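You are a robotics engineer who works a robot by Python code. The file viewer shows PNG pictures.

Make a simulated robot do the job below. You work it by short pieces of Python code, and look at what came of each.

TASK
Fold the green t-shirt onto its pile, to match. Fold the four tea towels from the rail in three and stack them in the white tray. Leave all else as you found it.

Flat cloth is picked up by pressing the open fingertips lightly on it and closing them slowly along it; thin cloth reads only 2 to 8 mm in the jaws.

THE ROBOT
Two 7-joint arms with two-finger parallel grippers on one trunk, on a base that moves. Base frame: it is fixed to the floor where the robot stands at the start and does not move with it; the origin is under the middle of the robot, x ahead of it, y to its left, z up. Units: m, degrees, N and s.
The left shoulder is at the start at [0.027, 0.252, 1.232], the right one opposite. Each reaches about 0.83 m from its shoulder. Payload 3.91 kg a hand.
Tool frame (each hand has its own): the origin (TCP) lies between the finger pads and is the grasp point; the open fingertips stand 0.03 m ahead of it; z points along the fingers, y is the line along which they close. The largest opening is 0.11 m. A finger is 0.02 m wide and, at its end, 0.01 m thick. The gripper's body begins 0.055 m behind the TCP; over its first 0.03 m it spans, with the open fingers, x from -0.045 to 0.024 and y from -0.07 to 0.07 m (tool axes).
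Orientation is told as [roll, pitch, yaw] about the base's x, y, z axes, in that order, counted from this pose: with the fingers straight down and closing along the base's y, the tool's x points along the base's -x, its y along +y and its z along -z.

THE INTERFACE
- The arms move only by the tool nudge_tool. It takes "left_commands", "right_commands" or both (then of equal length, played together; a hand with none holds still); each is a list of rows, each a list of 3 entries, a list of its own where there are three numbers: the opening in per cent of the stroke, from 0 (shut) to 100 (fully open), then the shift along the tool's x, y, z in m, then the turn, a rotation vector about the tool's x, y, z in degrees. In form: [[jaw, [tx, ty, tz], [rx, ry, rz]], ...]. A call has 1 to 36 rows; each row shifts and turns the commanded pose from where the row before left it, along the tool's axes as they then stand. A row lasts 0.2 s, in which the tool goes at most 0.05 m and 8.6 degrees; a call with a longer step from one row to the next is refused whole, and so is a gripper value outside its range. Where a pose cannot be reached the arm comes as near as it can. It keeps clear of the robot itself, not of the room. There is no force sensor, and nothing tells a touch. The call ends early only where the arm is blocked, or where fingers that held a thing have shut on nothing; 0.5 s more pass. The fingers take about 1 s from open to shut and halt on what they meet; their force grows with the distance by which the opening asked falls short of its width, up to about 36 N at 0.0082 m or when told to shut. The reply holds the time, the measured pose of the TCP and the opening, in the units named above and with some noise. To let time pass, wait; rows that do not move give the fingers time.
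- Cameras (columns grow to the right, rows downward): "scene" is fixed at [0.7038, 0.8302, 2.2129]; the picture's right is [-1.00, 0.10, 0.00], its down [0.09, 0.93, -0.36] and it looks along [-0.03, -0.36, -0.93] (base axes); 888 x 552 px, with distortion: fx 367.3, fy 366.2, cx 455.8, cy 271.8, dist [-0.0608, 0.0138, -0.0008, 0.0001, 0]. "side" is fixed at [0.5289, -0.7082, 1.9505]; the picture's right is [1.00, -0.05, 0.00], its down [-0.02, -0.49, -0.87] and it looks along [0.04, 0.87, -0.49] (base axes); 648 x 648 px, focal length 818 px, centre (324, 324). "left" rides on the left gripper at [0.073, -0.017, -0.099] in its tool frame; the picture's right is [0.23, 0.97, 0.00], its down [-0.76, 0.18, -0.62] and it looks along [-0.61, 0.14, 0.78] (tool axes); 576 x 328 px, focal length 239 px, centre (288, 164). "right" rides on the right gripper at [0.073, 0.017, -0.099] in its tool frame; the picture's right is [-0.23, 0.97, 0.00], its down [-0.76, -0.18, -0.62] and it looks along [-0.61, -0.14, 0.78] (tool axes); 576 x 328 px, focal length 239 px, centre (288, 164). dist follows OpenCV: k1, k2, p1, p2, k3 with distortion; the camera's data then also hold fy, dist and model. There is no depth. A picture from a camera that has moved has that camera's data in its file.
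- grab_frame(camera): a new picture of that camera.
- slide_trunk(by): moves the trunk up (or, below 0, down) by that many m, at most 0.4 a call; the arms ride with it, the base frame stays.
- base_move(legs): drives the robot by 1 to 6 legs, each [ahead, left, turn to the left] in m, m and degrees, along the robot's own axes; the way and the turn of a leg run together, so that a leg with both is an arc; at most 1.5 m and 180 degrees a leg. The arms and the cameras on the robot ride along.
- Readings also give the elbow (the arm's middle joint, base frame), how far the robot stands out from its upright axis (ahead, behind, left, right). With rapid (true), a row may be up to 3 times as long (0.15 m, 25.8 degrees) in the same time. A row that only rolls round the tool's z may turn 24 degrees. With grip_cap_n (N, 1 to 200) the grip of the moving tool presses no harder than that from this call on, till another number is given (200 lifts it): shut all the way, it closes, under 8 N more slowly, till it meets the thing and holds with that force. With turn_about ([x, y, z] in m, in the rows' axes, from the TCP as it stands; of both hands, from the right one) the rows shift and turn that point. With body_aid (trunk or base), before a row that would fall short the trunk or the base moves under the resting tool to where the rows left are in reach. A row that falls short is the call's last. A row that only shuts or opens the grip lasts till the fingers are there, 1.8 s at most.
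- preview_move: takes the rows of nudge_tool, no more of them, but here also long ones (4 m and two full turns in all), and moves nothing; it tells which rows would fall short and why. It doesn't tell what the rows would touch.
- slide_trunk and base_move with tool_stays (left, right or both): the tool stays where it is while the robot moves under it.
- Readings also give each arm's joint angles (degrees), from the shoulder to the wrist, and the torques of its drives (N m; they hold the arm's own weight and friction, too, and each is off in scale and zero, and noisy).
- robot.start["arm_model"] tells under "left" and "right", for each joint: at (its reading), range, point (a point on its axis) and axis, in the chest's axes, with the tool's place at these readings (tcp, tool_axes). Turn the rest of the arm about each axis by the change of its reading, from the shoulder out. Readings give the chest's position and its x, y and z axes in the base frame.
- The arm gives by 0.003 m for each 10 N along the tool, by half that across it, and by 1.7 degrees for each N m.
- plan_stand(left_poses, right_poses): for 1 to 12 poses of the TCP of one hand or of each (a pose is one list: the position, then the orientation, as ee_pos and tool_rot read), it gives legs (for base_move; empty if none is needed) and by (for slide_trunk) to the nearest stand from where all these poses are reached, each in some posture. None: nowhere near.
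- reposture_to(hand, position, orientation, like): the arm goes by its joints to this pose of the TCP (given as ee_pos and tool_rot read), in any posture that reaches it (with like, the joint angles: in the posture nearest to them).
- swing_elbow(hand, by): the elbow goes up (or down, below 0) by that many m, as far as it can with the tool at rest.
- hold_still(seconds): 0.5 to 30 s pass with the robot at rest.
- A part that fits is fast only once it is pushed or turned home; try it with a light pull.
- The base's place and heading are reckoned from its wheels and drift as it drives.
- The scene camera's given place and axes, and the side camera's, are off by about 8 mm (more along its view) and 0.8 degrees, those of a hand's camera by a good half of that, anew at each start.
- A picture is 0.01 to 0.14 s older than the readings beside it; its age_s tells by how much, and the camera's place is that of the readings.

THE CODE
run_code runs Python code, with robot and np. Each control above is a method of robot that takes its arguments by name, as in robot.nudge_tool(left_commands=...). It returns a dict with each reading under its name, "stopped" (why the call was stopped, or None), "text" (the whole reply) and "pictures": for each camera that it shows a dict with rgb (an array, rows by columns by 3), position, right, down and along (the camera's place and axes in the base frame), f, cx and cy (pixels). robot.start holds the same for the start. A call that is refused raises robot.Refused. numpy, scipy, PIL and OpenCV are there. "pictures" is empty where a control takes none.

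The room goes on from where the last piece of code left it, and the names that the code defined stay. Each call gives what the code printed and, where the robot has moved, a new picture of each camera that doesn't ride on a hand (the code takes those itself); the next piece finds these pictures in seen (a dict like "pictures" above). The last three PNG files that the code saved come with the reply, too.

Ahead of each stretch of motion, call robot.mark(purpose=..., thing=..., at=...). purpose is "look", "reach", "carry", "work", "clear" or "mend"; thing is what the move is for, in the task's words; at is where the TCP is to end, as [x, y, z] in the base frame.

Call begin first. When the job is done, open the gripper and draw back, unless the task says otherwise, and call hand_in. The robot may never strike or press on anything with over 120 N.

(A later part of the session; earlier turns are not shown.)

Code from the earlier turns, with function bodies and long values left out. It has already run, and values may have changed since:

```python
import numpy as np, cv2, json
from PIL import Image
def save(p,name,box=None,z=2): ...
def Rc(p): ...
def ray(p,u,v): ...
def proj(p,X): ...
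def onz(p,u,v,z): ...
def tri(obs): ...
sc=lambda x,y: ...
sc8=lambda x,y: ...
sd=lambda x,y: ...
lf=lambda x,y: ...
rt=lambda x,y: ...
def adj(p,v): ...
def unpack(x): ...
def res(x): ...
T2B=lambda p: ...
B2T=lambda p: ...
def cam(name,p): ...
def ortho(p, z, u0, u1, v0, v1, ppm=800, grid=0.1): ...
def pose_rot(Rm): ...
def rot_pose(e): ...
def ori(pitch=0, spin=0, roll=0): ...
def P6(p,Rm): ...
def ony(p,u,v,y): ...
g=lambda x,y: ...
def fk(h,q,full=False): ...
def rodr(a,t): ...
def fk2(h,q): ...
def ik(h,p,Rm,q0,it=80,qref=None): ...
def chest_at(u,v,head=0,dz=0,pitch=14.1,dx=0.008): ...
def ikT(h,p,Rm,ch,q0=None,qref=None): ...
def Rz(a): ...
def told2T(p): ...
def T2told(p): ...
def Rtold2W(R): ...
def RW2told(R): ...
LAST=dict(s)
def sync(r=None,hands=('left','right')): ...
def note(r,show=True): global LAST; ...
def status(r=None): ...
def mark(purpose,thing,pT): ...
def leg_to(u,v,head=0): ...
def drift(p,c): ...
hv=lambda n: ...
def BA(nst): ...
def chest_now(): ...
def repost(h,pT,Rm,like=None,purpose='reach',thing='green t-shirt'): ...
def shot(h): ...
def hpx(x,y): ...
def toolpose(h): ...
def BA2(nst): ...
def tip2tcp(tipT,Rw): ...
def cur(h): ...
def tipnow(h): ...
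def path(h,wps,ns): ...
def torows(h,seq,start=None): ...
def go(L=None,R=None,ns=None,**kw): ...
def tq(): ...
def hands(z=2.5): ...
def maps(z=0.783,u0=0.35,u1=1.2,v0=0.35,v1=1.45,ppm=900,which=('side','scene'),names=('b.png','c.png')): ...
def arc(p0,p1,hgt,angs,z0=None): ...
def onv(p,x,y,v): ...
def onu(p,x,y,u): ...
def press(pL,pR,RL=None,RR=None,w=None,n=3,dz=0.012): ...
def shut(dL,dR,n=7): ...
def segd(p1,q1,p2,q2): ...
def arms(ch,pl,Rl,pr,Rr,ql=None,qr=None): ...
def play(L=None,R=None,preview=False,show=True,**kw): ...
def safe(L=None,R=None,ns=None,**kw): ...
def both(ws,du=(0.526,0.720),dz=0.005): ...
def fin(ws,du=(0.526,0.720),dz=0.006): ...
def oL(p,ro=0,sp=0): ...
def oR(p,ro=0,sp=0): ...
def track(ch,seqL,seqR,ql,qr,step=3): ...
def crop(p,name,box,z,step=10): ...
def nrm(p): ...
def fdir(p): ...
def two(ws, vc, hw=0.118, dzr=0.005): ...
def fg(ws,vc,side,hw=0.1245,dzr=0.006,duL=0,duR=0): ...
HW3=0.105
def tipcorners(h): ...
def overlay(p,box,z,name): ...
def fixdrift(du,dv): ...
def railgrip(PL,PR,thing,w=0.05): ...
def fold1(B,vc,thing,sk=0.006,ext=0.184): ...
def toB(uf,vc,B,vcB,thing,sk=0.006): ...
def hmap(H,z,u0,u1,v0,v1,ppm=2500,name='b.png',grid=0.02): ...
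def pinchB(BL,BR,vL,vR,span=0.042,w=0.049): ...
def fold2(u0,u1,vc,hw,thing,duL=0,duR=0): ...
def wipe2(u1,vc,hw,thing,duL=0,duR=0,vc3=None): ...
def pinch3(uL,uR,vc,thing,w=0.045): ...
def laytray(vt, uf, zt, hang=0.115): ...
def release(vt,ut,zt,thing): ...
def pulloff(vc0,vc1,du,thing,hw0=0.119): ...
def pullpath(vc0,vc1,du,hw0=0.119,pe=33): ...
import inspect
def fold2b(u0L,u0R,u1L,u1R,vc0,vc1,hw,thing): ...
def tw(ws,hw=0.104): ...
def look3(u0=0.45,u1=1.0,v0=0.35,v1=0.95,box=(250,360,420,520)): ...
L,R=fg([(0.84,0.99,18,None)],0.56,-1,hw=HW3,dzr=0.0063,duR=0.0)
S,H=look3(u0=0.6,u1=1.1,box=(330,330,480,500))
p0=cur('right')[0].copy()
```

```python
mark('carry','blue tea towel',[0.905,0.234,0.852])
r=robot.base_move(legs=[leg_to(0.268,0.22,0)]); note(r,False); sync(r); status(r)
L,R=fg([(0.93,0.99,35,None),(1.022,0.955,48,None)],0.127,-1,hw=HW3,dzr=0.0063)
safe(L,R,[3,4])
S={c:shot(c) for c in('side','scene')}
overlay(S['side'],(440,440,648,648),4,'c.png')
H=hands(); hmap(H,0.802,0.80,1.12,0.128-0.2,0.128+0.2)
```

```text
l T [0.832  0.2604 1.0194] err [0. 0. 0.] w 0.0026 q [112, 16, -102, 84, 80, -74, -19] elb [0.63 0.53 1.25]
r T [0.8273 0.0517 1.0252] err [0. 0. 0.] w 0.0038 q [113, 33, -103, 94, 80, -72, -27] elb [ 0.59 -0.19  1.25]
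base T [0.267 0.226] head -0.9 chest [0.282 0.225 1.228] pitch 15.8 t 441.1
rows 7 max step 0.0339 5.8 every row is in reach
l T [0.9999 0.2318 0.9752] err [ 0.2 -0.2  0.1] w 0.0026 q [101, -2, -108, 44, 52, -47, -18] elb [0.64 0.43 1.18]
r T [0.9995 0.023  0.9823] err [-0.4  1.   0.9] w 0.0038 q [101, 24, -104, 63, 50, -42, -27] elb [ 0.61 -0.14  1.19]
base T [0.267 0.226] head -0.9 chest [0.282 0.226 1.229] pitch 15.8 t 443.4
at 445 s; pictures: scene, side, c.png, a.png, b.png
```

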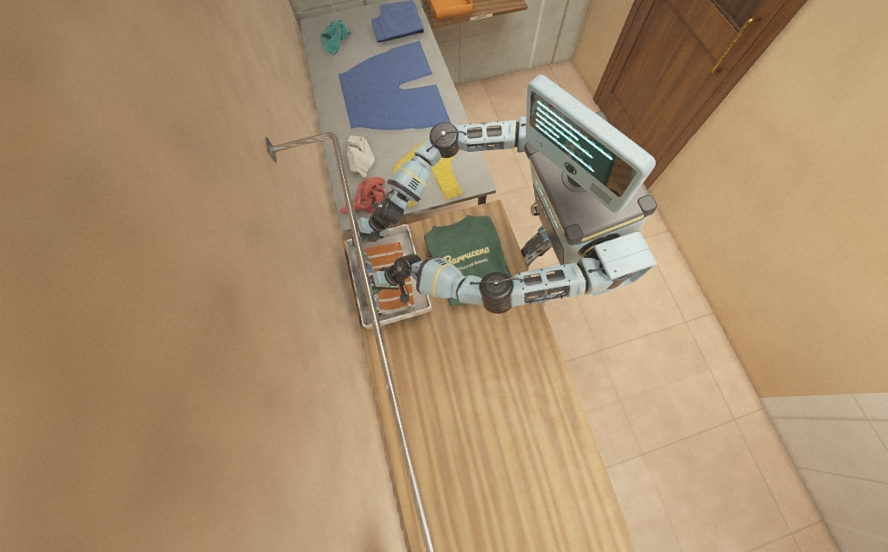

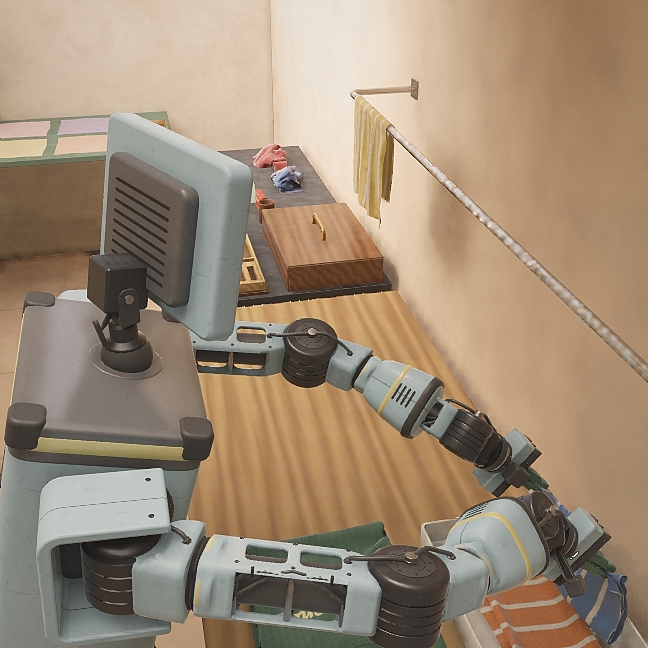

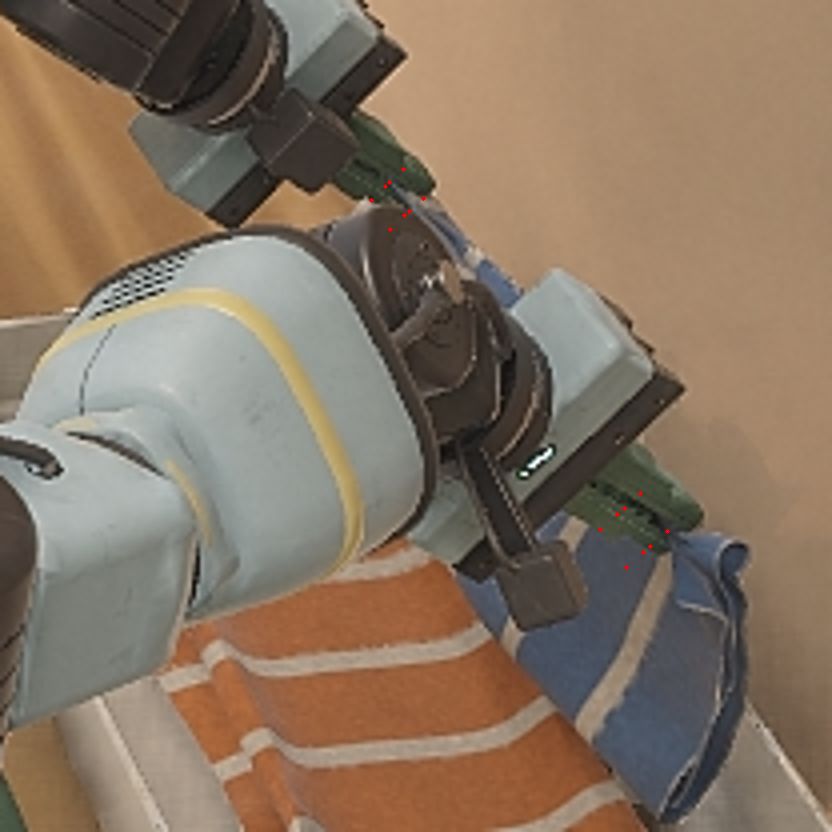

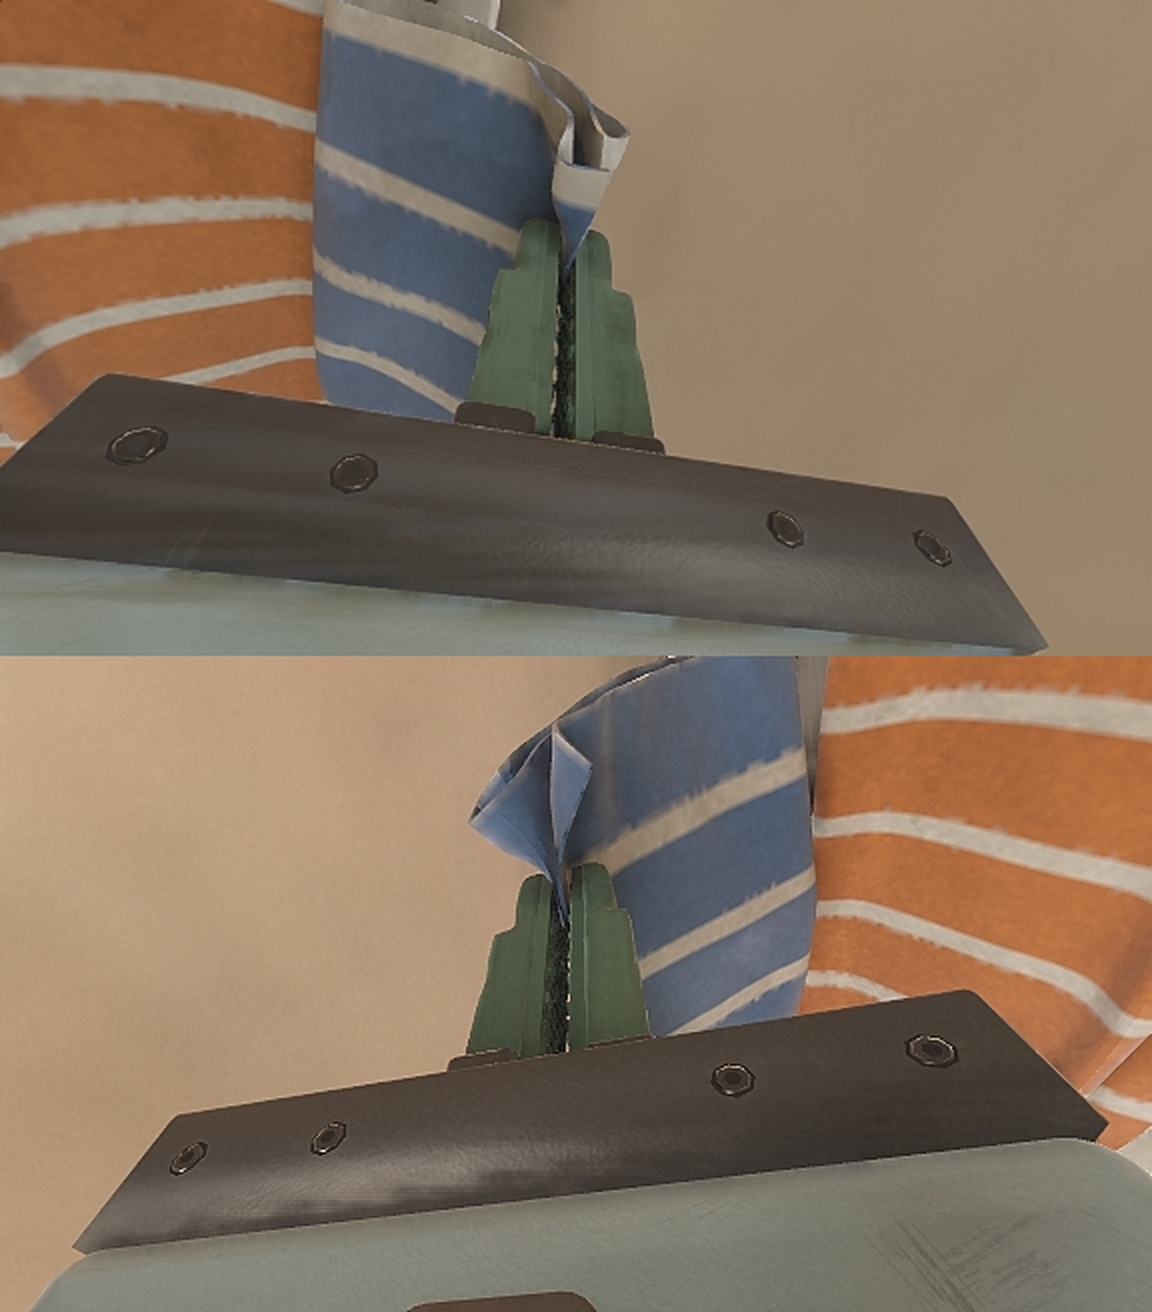

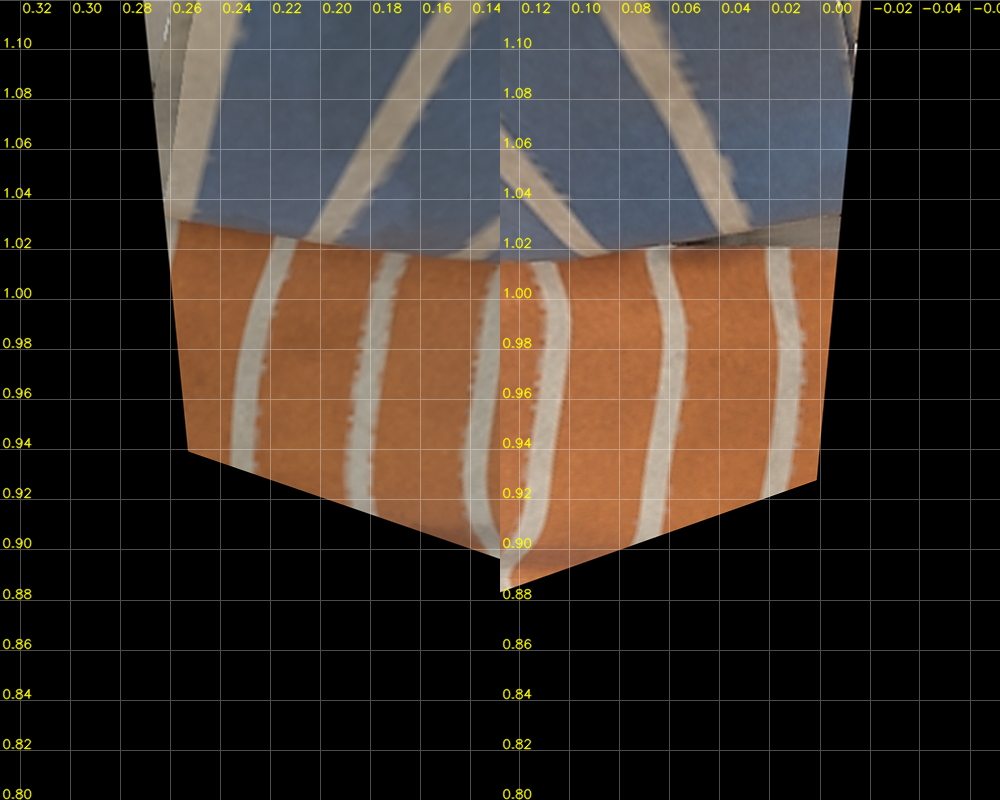

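```python
hmap(H,0.786,0.86,1.12,0.128-0.2,0.128+0.2,name='b.png')
Image.fromarray(ortho(seen['scene'],0.80,0.80,1.15,-0.1,0.35,2000)).save('c.png')
for h in('left','right'): print(h,np.round(told2T(H[h]['position']),3))
```

```text
left [0.921 0.328 1.03 ]
right [ 0.914 -0.025  1.035]
at 445 s; pictures: b.png, c.png
```

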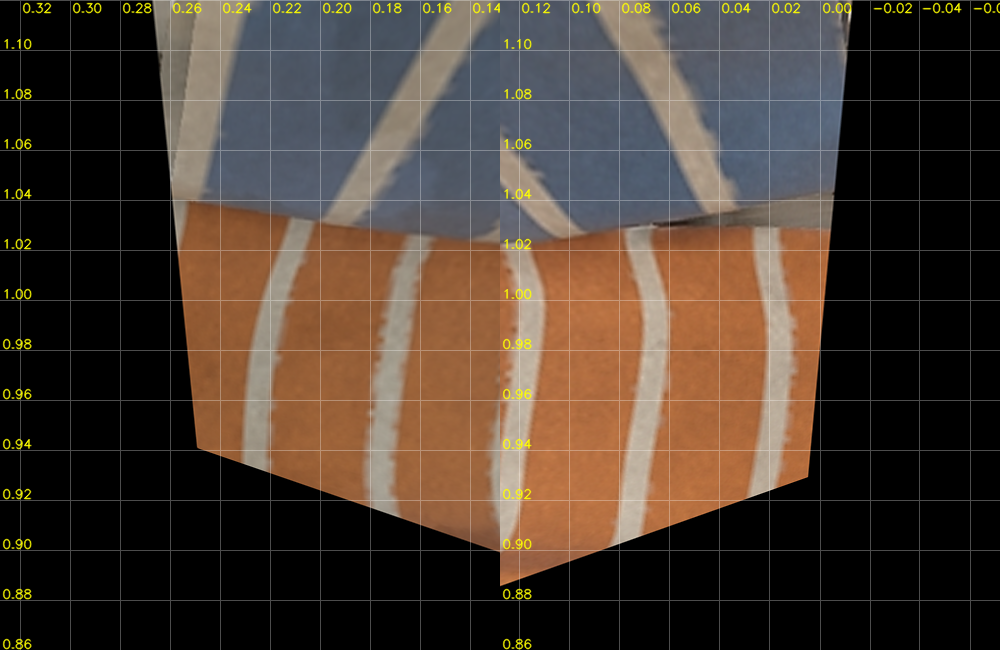

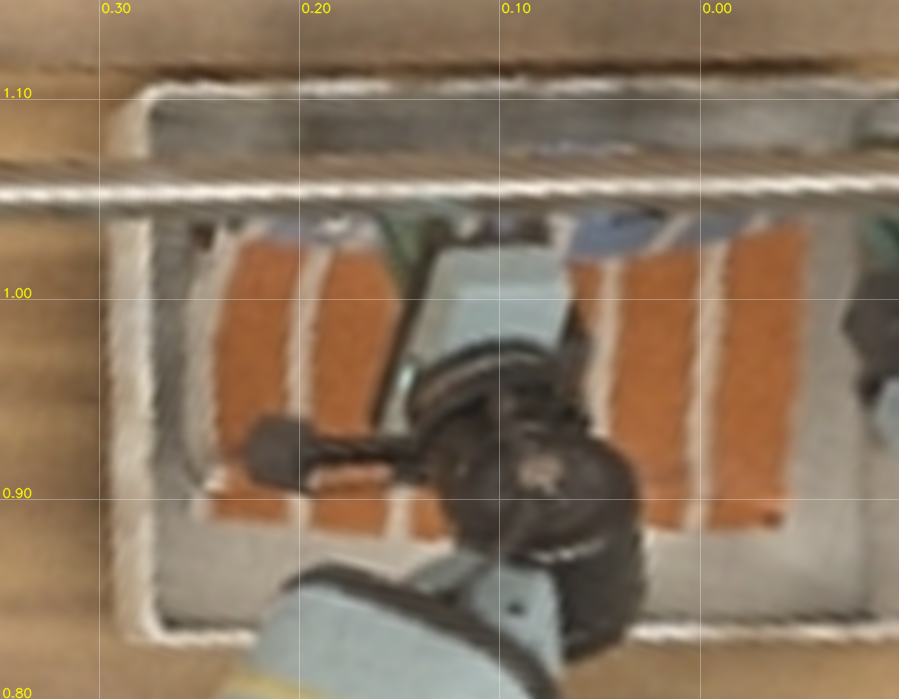

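```python
fixdrift(0.0065,0.004)
ZT=0.802
L,R=laytray(0.128,1.040,ZT)
safe(L[:3],R[:3],[2,2,4])
S={c:shot(c) for c in('side','scene')}
crop(S['side'],'c.png',(440,440,648,648),4)
H=hands(); hmap(H,0.80,0.86,1.12,0.128-0.2,0.128+0.2)
```

```text
rows 8 max step 0.0175 2.0 every row is in reach
l T [0.96   0.2332 0.9205] err [ 0.2  0.2 -0.7] w 0.0026 q [98, 1, -112, 56, 47, -51, -7] elb [0.64 0.45 1.17]
r T [0.9561 0.0244 0.927 ] err [ 0.1  1.4 -0.5] w 0.0038 q [98, 28, -106, 74, 42, -44, -17] elb [ 0.6  -0.16  1.17]
base T [0.274 0.23 ] head -0.9 chest [0.288 0.23  1.229] pitch 15.8 t 448.9
at 449 s; pictures: scene, side, c.png, a.png, b.png
```

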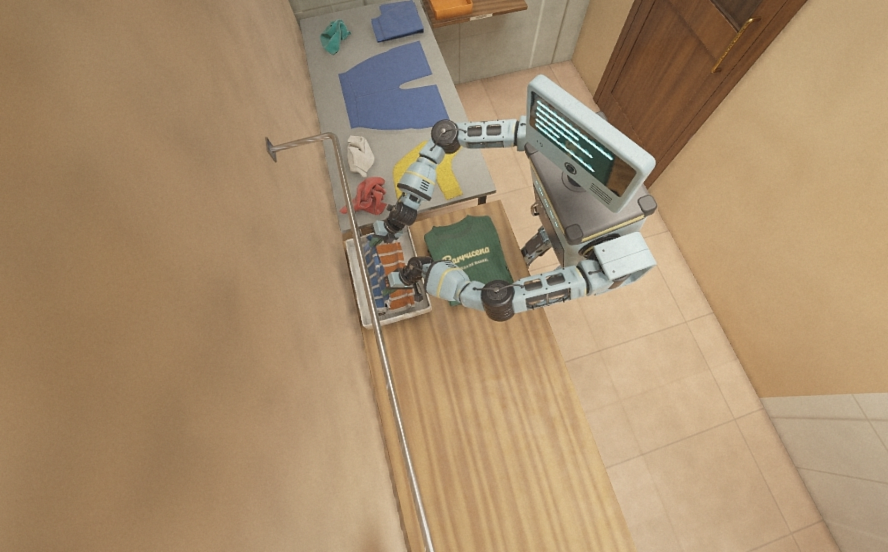

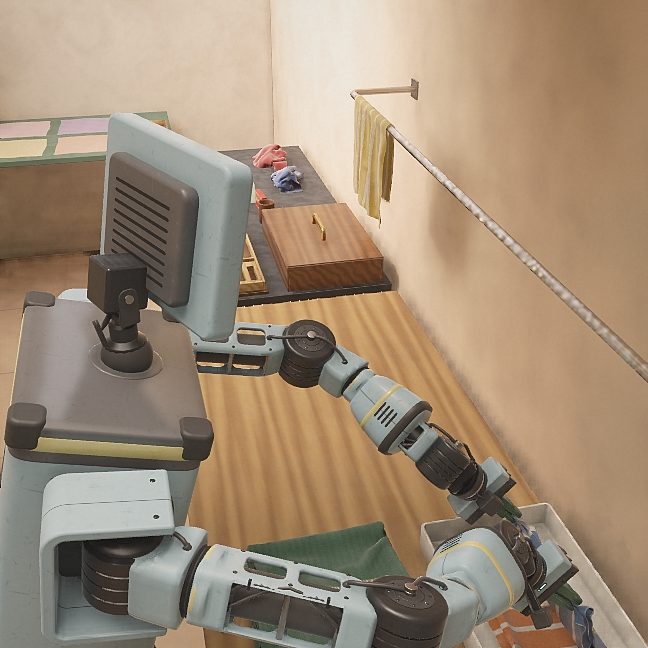

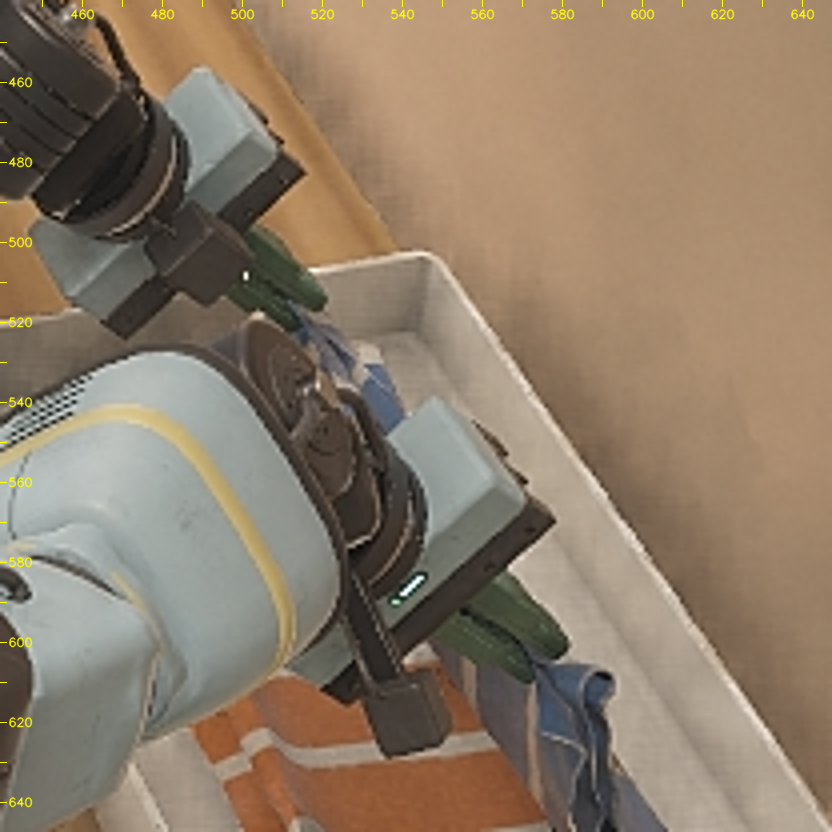

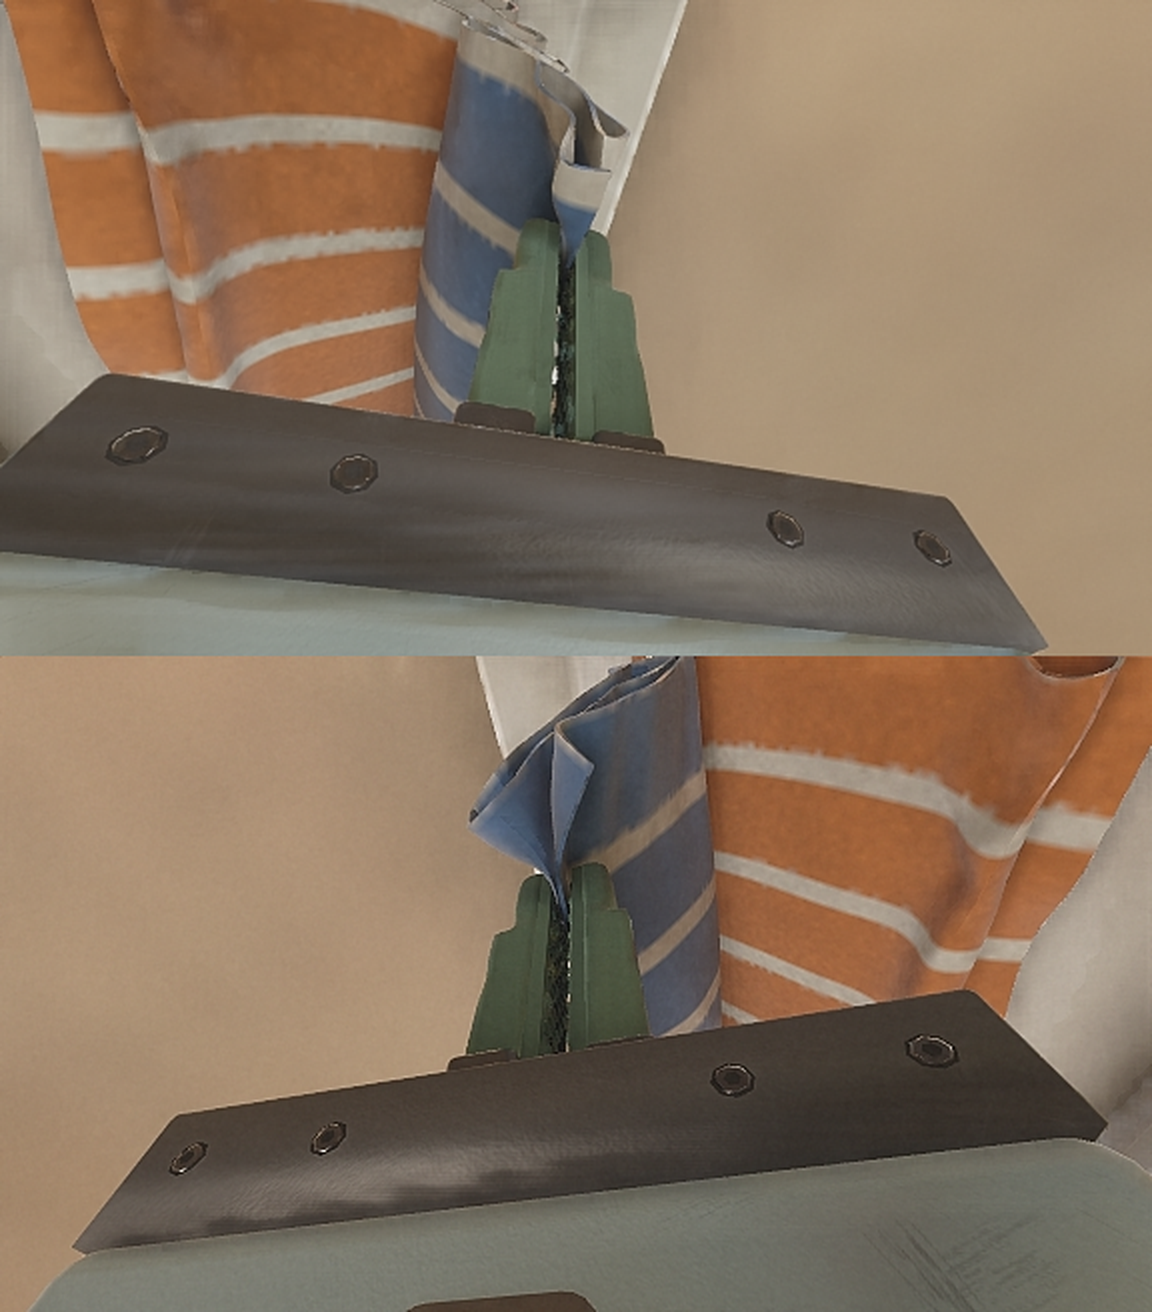

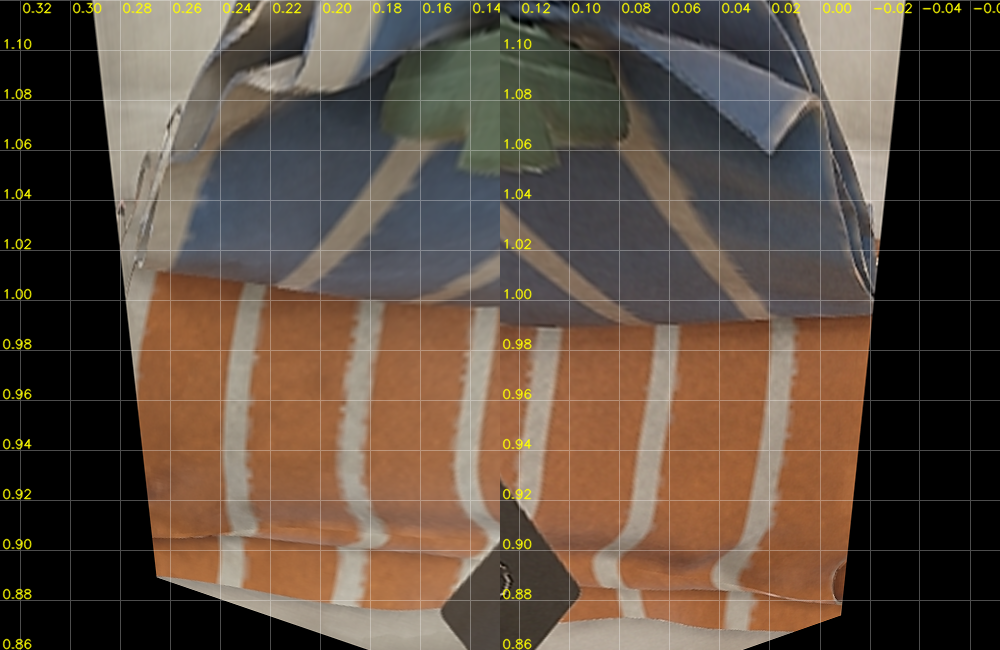

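```python
safe(L[3:],R[3:],[2,2,2])
S={c:shot(c) for c in('side','scene')}
Image.fromarray(ortho(S['scene'],0.805,0.80,1.15,-0.1,0.35,2000)).save('c.png')
H=hands(); hmap(H,0.803,0.82,1.10,0.128-0.2,0.128+0.2)
```

```text
rows 6 max step 0.0174 4.0 every row is in reach
l T [0.9063 0.2332 0.8469] err [-0.   0.2 -0.3] w 0.0026 q [93, 0, -109, 50, 67, -54, -24] elb [0.63 0.44 1.14]
r T [0.9019 0.0243 0.8535] err [-0.6  1.2  0. ] w 0.0038 q [95, 26, -108, 70, 65, -49, -33] elb [ 0.6  -0.15  1.16]
base T [0.274 0.23 ] head -0.9 chest [0.289 0.23  1.228] pitch 15.9 t 450.9
at 451 s; pictures: scene, side, c.png, a.png, b.png
```

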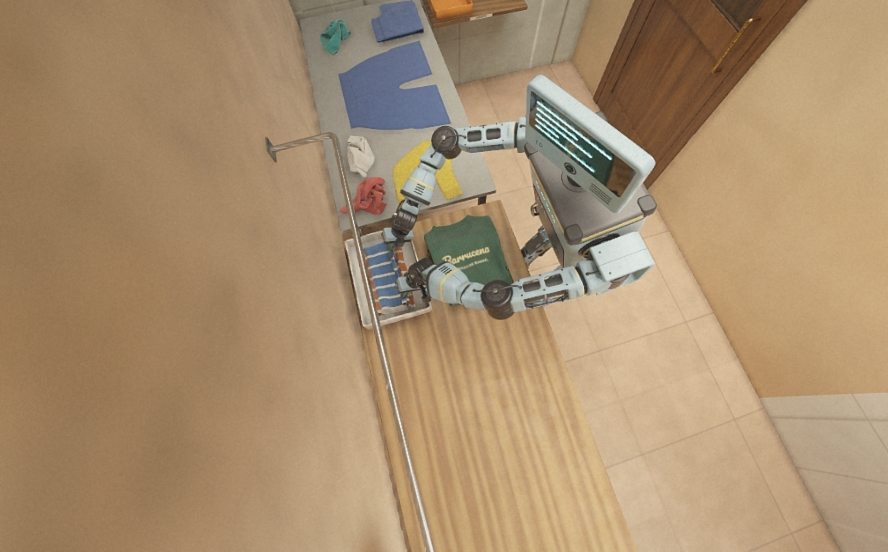

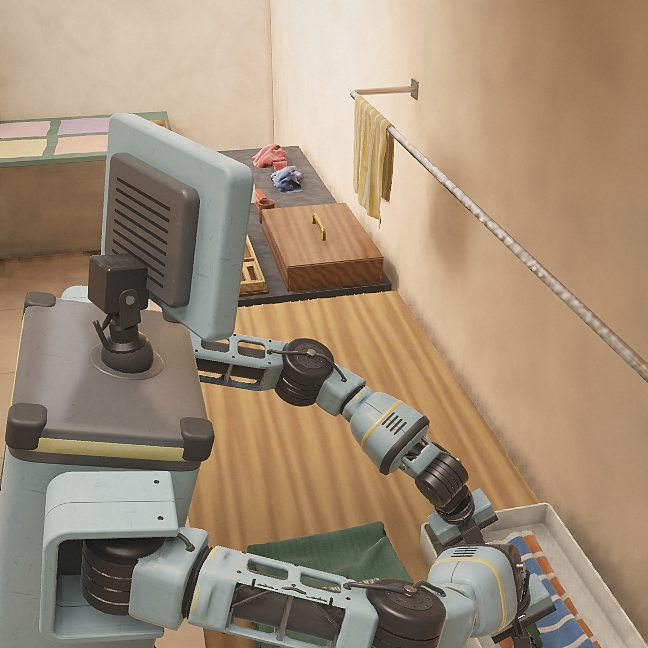

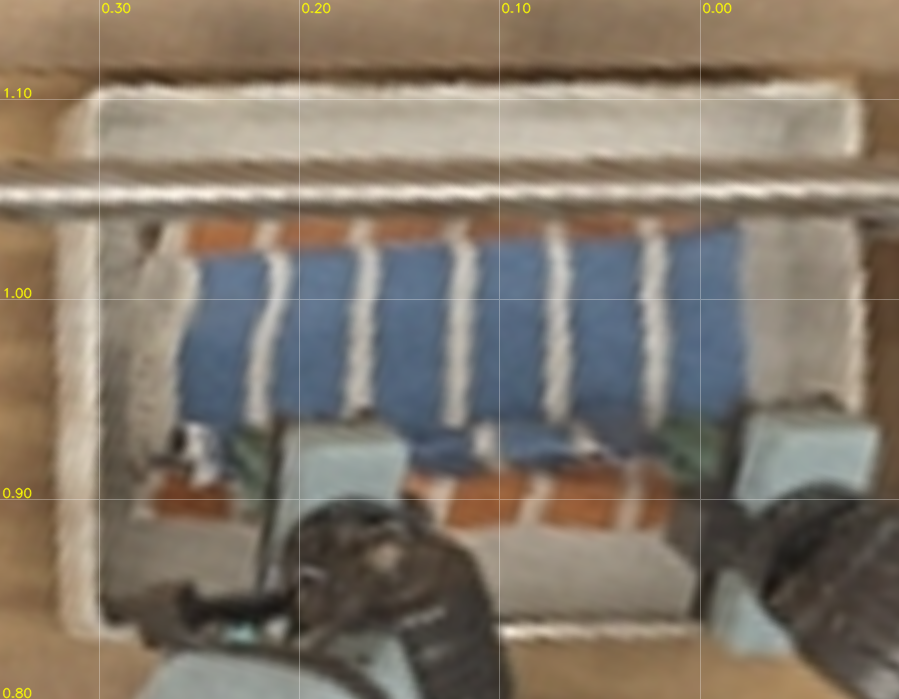

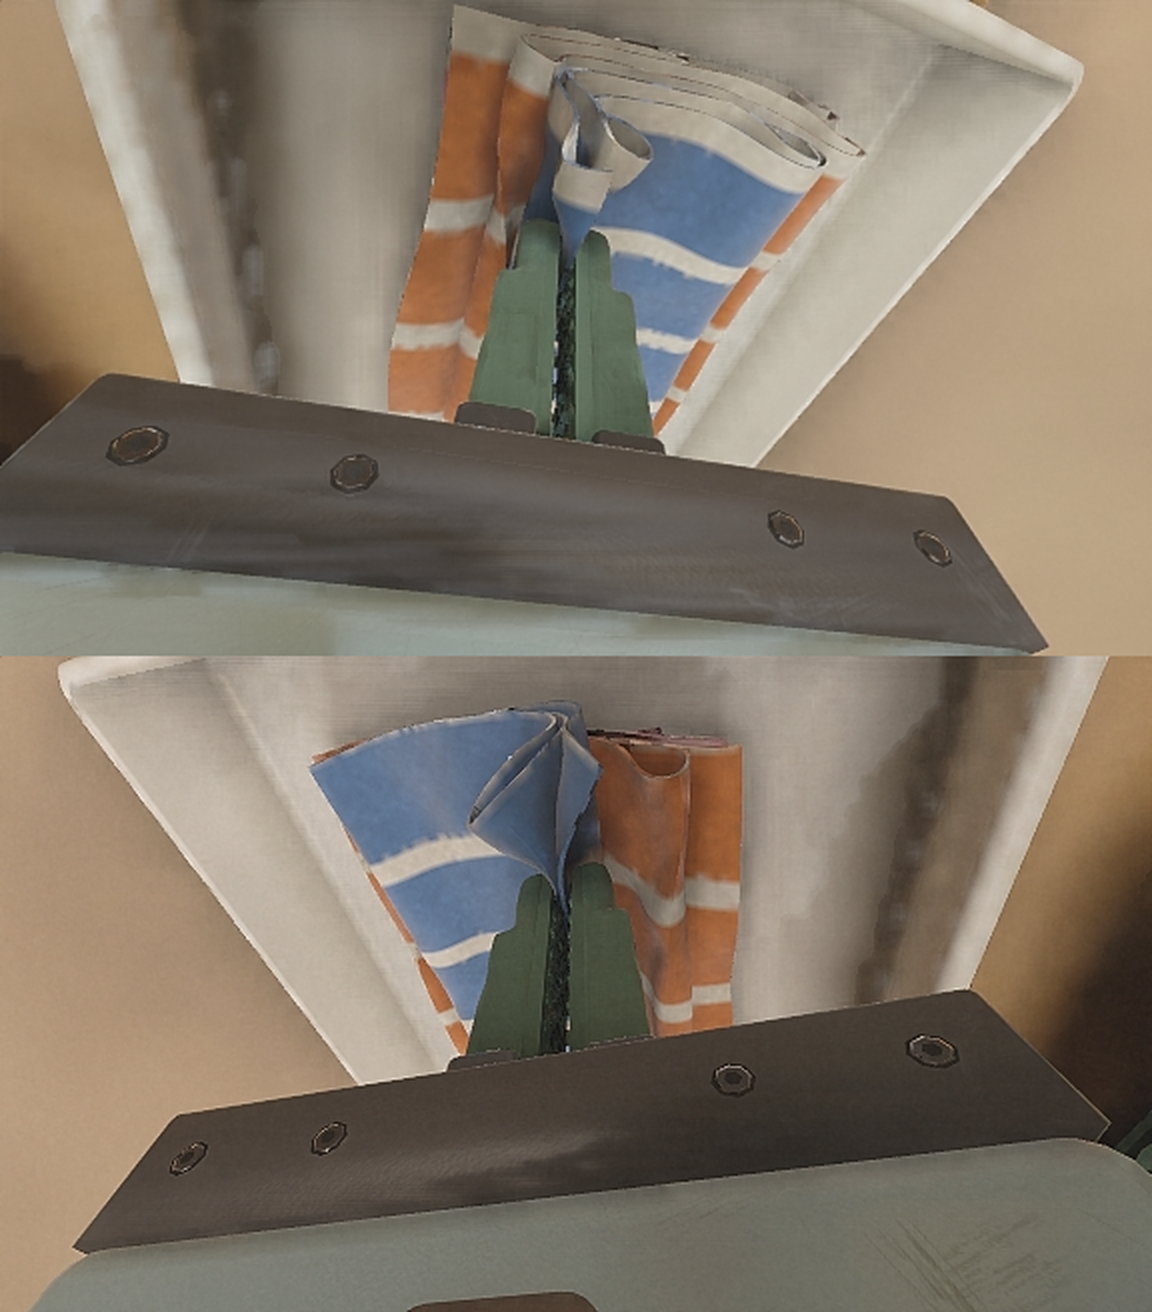

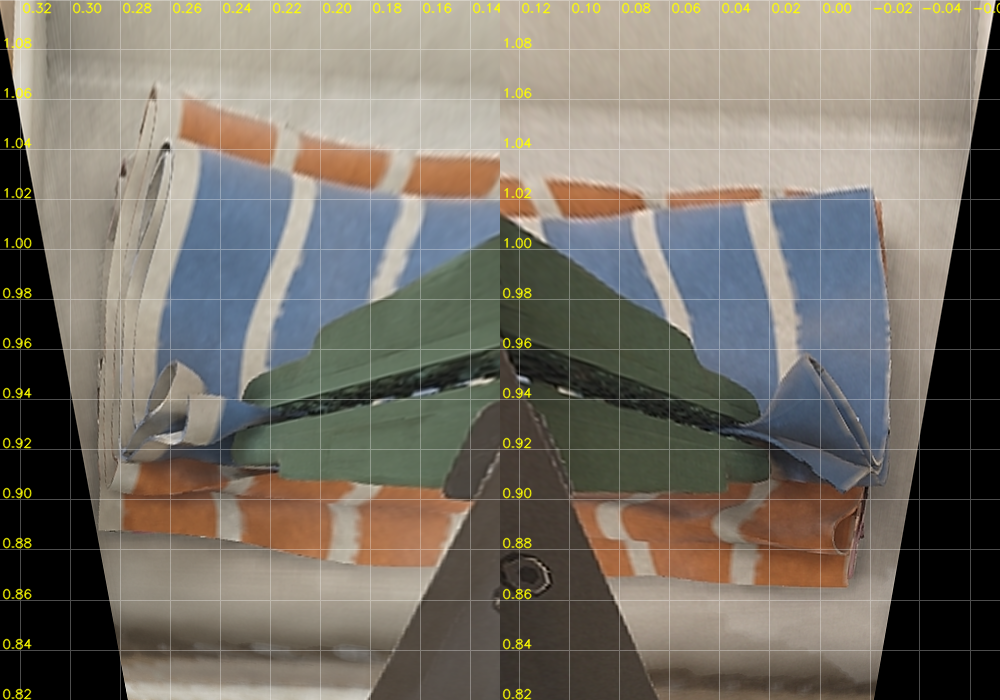

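```python
release(0.128,0.918,ZT,'blue tea towel')
S={c:shot(c) for c in('side','scene')}
Image.fromarray(ortho(S['scene'],0.808,0.80,1.15,-0.1,0.35,2000)).save('c.png')
H=hands(); hmap(H,0.806,0.82,1.10,0.128-0.2,0.128+0.2)
```

```text
rows 14 max step 0.0252 6.2 every row is in reach
l T [0.857  0.2638 0.9696] err [-0.9  0.6  0. ] w 0.0446 q [107, 16, -109, 90, 54, -66, -1] elb [0.64 0.54 1.22]
r T [0.8568 0.0344 0.9747] err [-1.2  1.2  0.1] w 0.0454 q [107, 37, -108, 100, 52, -60, -14] elb [ 0.58 -0.21  1.22]
base T [0.274 0.23 ] head -0.9 chest [0.288 0.231 1.229] pitch 15.7 t 454.1
at 454 s; pictures: scene, side, c.png, a.png, b.png
```

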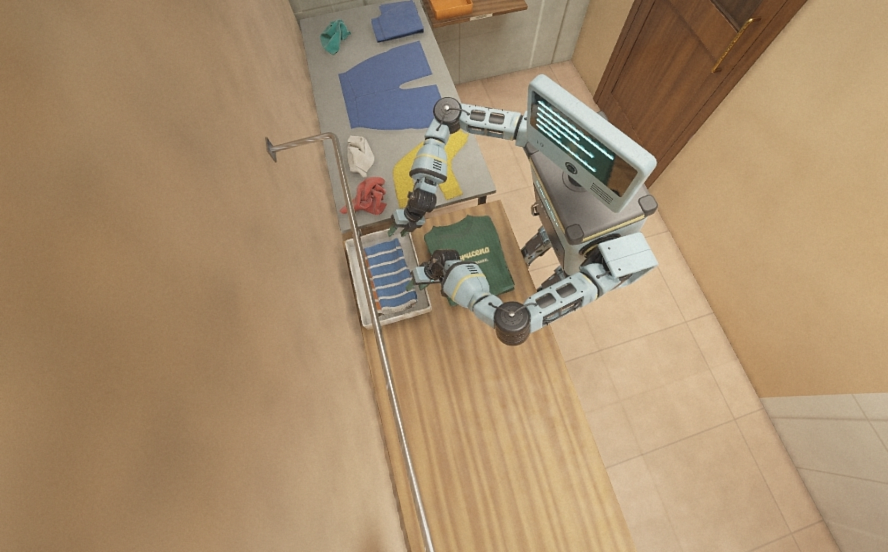

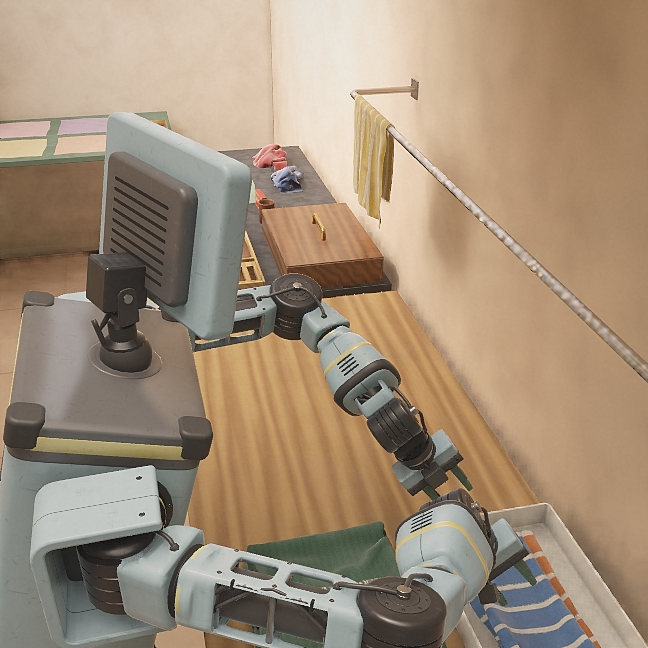

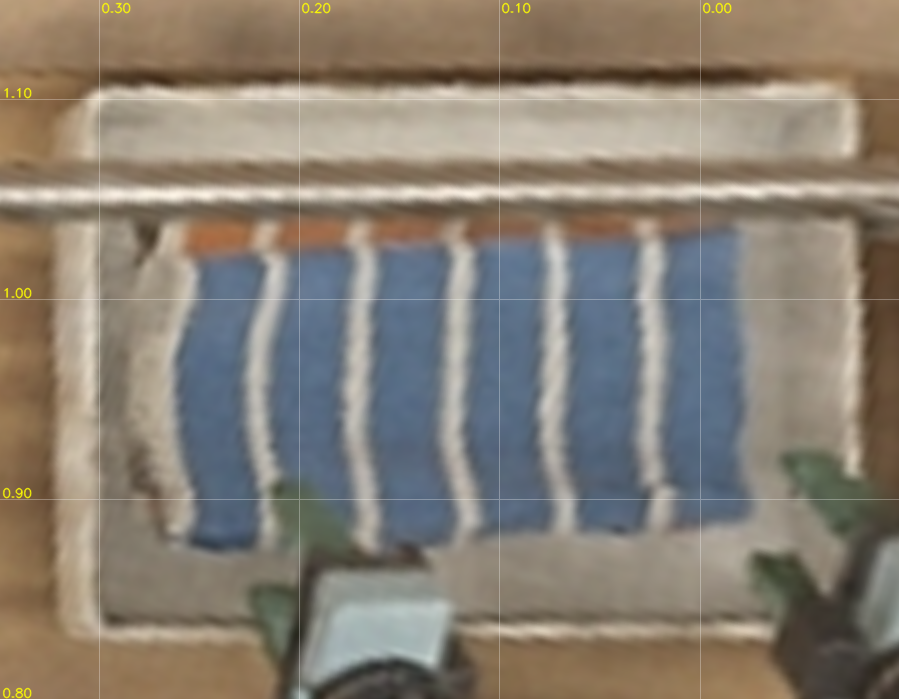

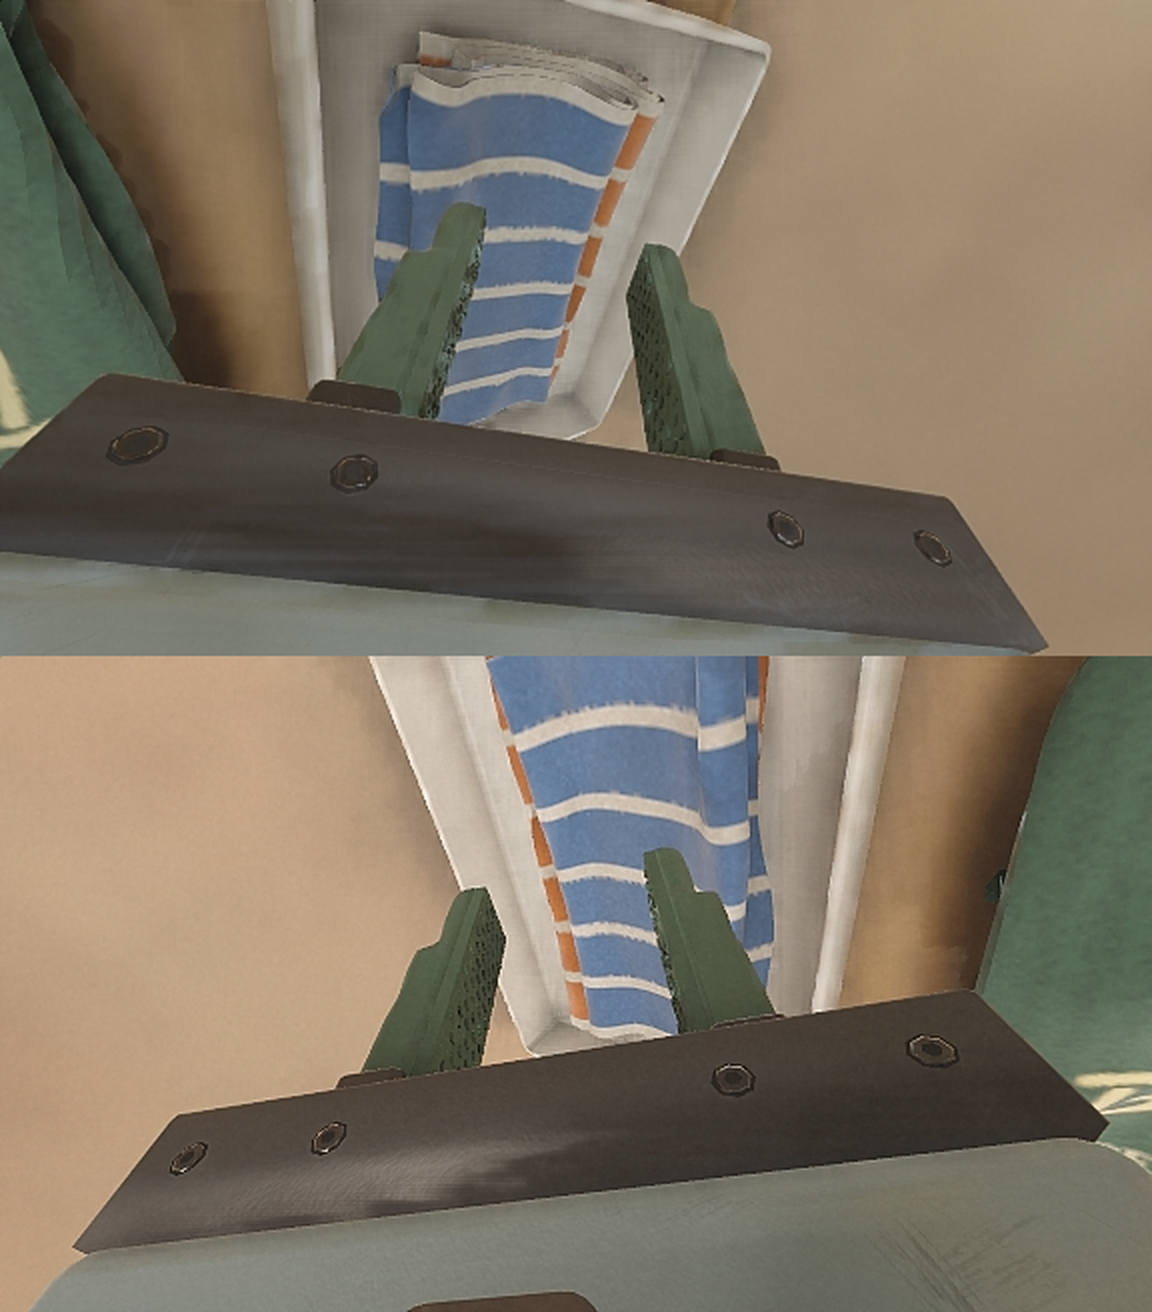

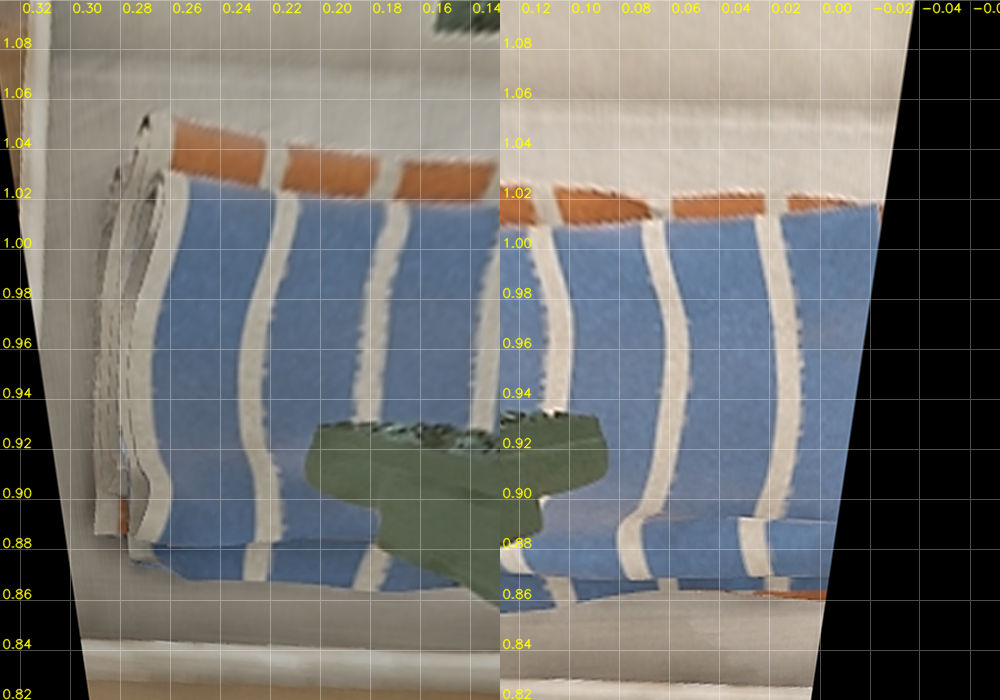

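```python
crop(S['side'],'a.png',(335,75,425,235),7)
crop(S['scene'],'b.png',(380,480,480,552),8)
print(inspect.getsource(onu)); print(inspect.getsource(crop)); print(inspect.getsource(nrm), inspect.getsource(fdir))
print(LAST['text'][-900:])
```

```text
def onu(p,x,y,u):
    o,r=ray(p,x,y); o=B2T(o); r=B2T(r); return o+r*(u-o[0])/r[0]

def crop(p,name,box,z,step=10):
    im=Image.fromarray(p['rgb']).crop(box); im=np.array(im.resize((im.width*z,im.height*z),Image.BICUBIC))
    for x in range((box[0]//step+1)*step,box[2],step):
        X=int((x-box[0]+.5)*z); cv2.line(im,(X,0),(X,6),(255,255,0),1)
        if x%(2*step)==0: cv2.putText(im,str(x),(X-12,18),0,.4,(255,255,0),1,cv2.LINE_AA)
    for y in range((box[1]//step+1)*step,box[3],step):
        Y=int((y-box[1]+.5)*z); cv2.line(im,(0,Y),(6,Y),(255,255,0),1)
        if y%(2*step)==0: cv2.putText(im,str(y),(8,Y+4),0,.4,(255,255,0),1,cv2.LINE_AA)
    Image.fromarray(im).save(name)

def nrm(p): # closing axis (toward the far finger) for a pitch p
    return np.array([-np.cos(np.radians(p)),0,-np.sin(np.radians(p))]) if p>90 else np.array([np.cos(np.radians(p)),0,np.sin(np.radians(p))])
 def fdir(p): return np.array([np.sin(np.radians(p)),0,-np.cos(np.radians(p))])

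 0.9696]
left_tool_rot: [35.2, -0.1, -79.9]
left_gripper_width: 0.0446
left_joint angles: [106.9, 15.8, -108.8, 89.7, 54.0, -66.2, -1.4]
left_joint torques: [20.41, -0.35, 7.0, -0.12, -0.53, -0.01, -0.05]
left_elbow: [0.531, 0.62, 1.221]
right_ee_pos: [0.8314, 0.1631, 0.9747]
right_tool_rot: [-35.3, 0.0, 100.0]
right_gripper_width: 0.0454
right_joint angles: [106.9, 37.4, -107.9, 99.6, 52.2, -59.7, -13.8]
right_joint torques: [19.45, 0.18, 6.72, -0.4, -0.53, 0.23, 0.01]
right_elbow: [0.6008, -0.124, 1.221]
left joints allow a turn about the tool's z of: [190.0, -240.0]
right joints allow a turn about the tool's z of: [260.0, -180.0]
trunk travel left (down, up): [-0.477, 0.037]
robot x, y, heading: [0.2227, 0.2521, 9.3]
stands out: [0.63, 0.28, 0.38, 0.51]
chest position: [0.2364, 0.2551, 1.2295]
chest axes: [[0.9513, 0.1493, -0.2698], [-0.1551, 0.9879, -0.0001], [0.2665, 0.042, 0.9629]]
at 454 s; pictures: a.png, b.png
```

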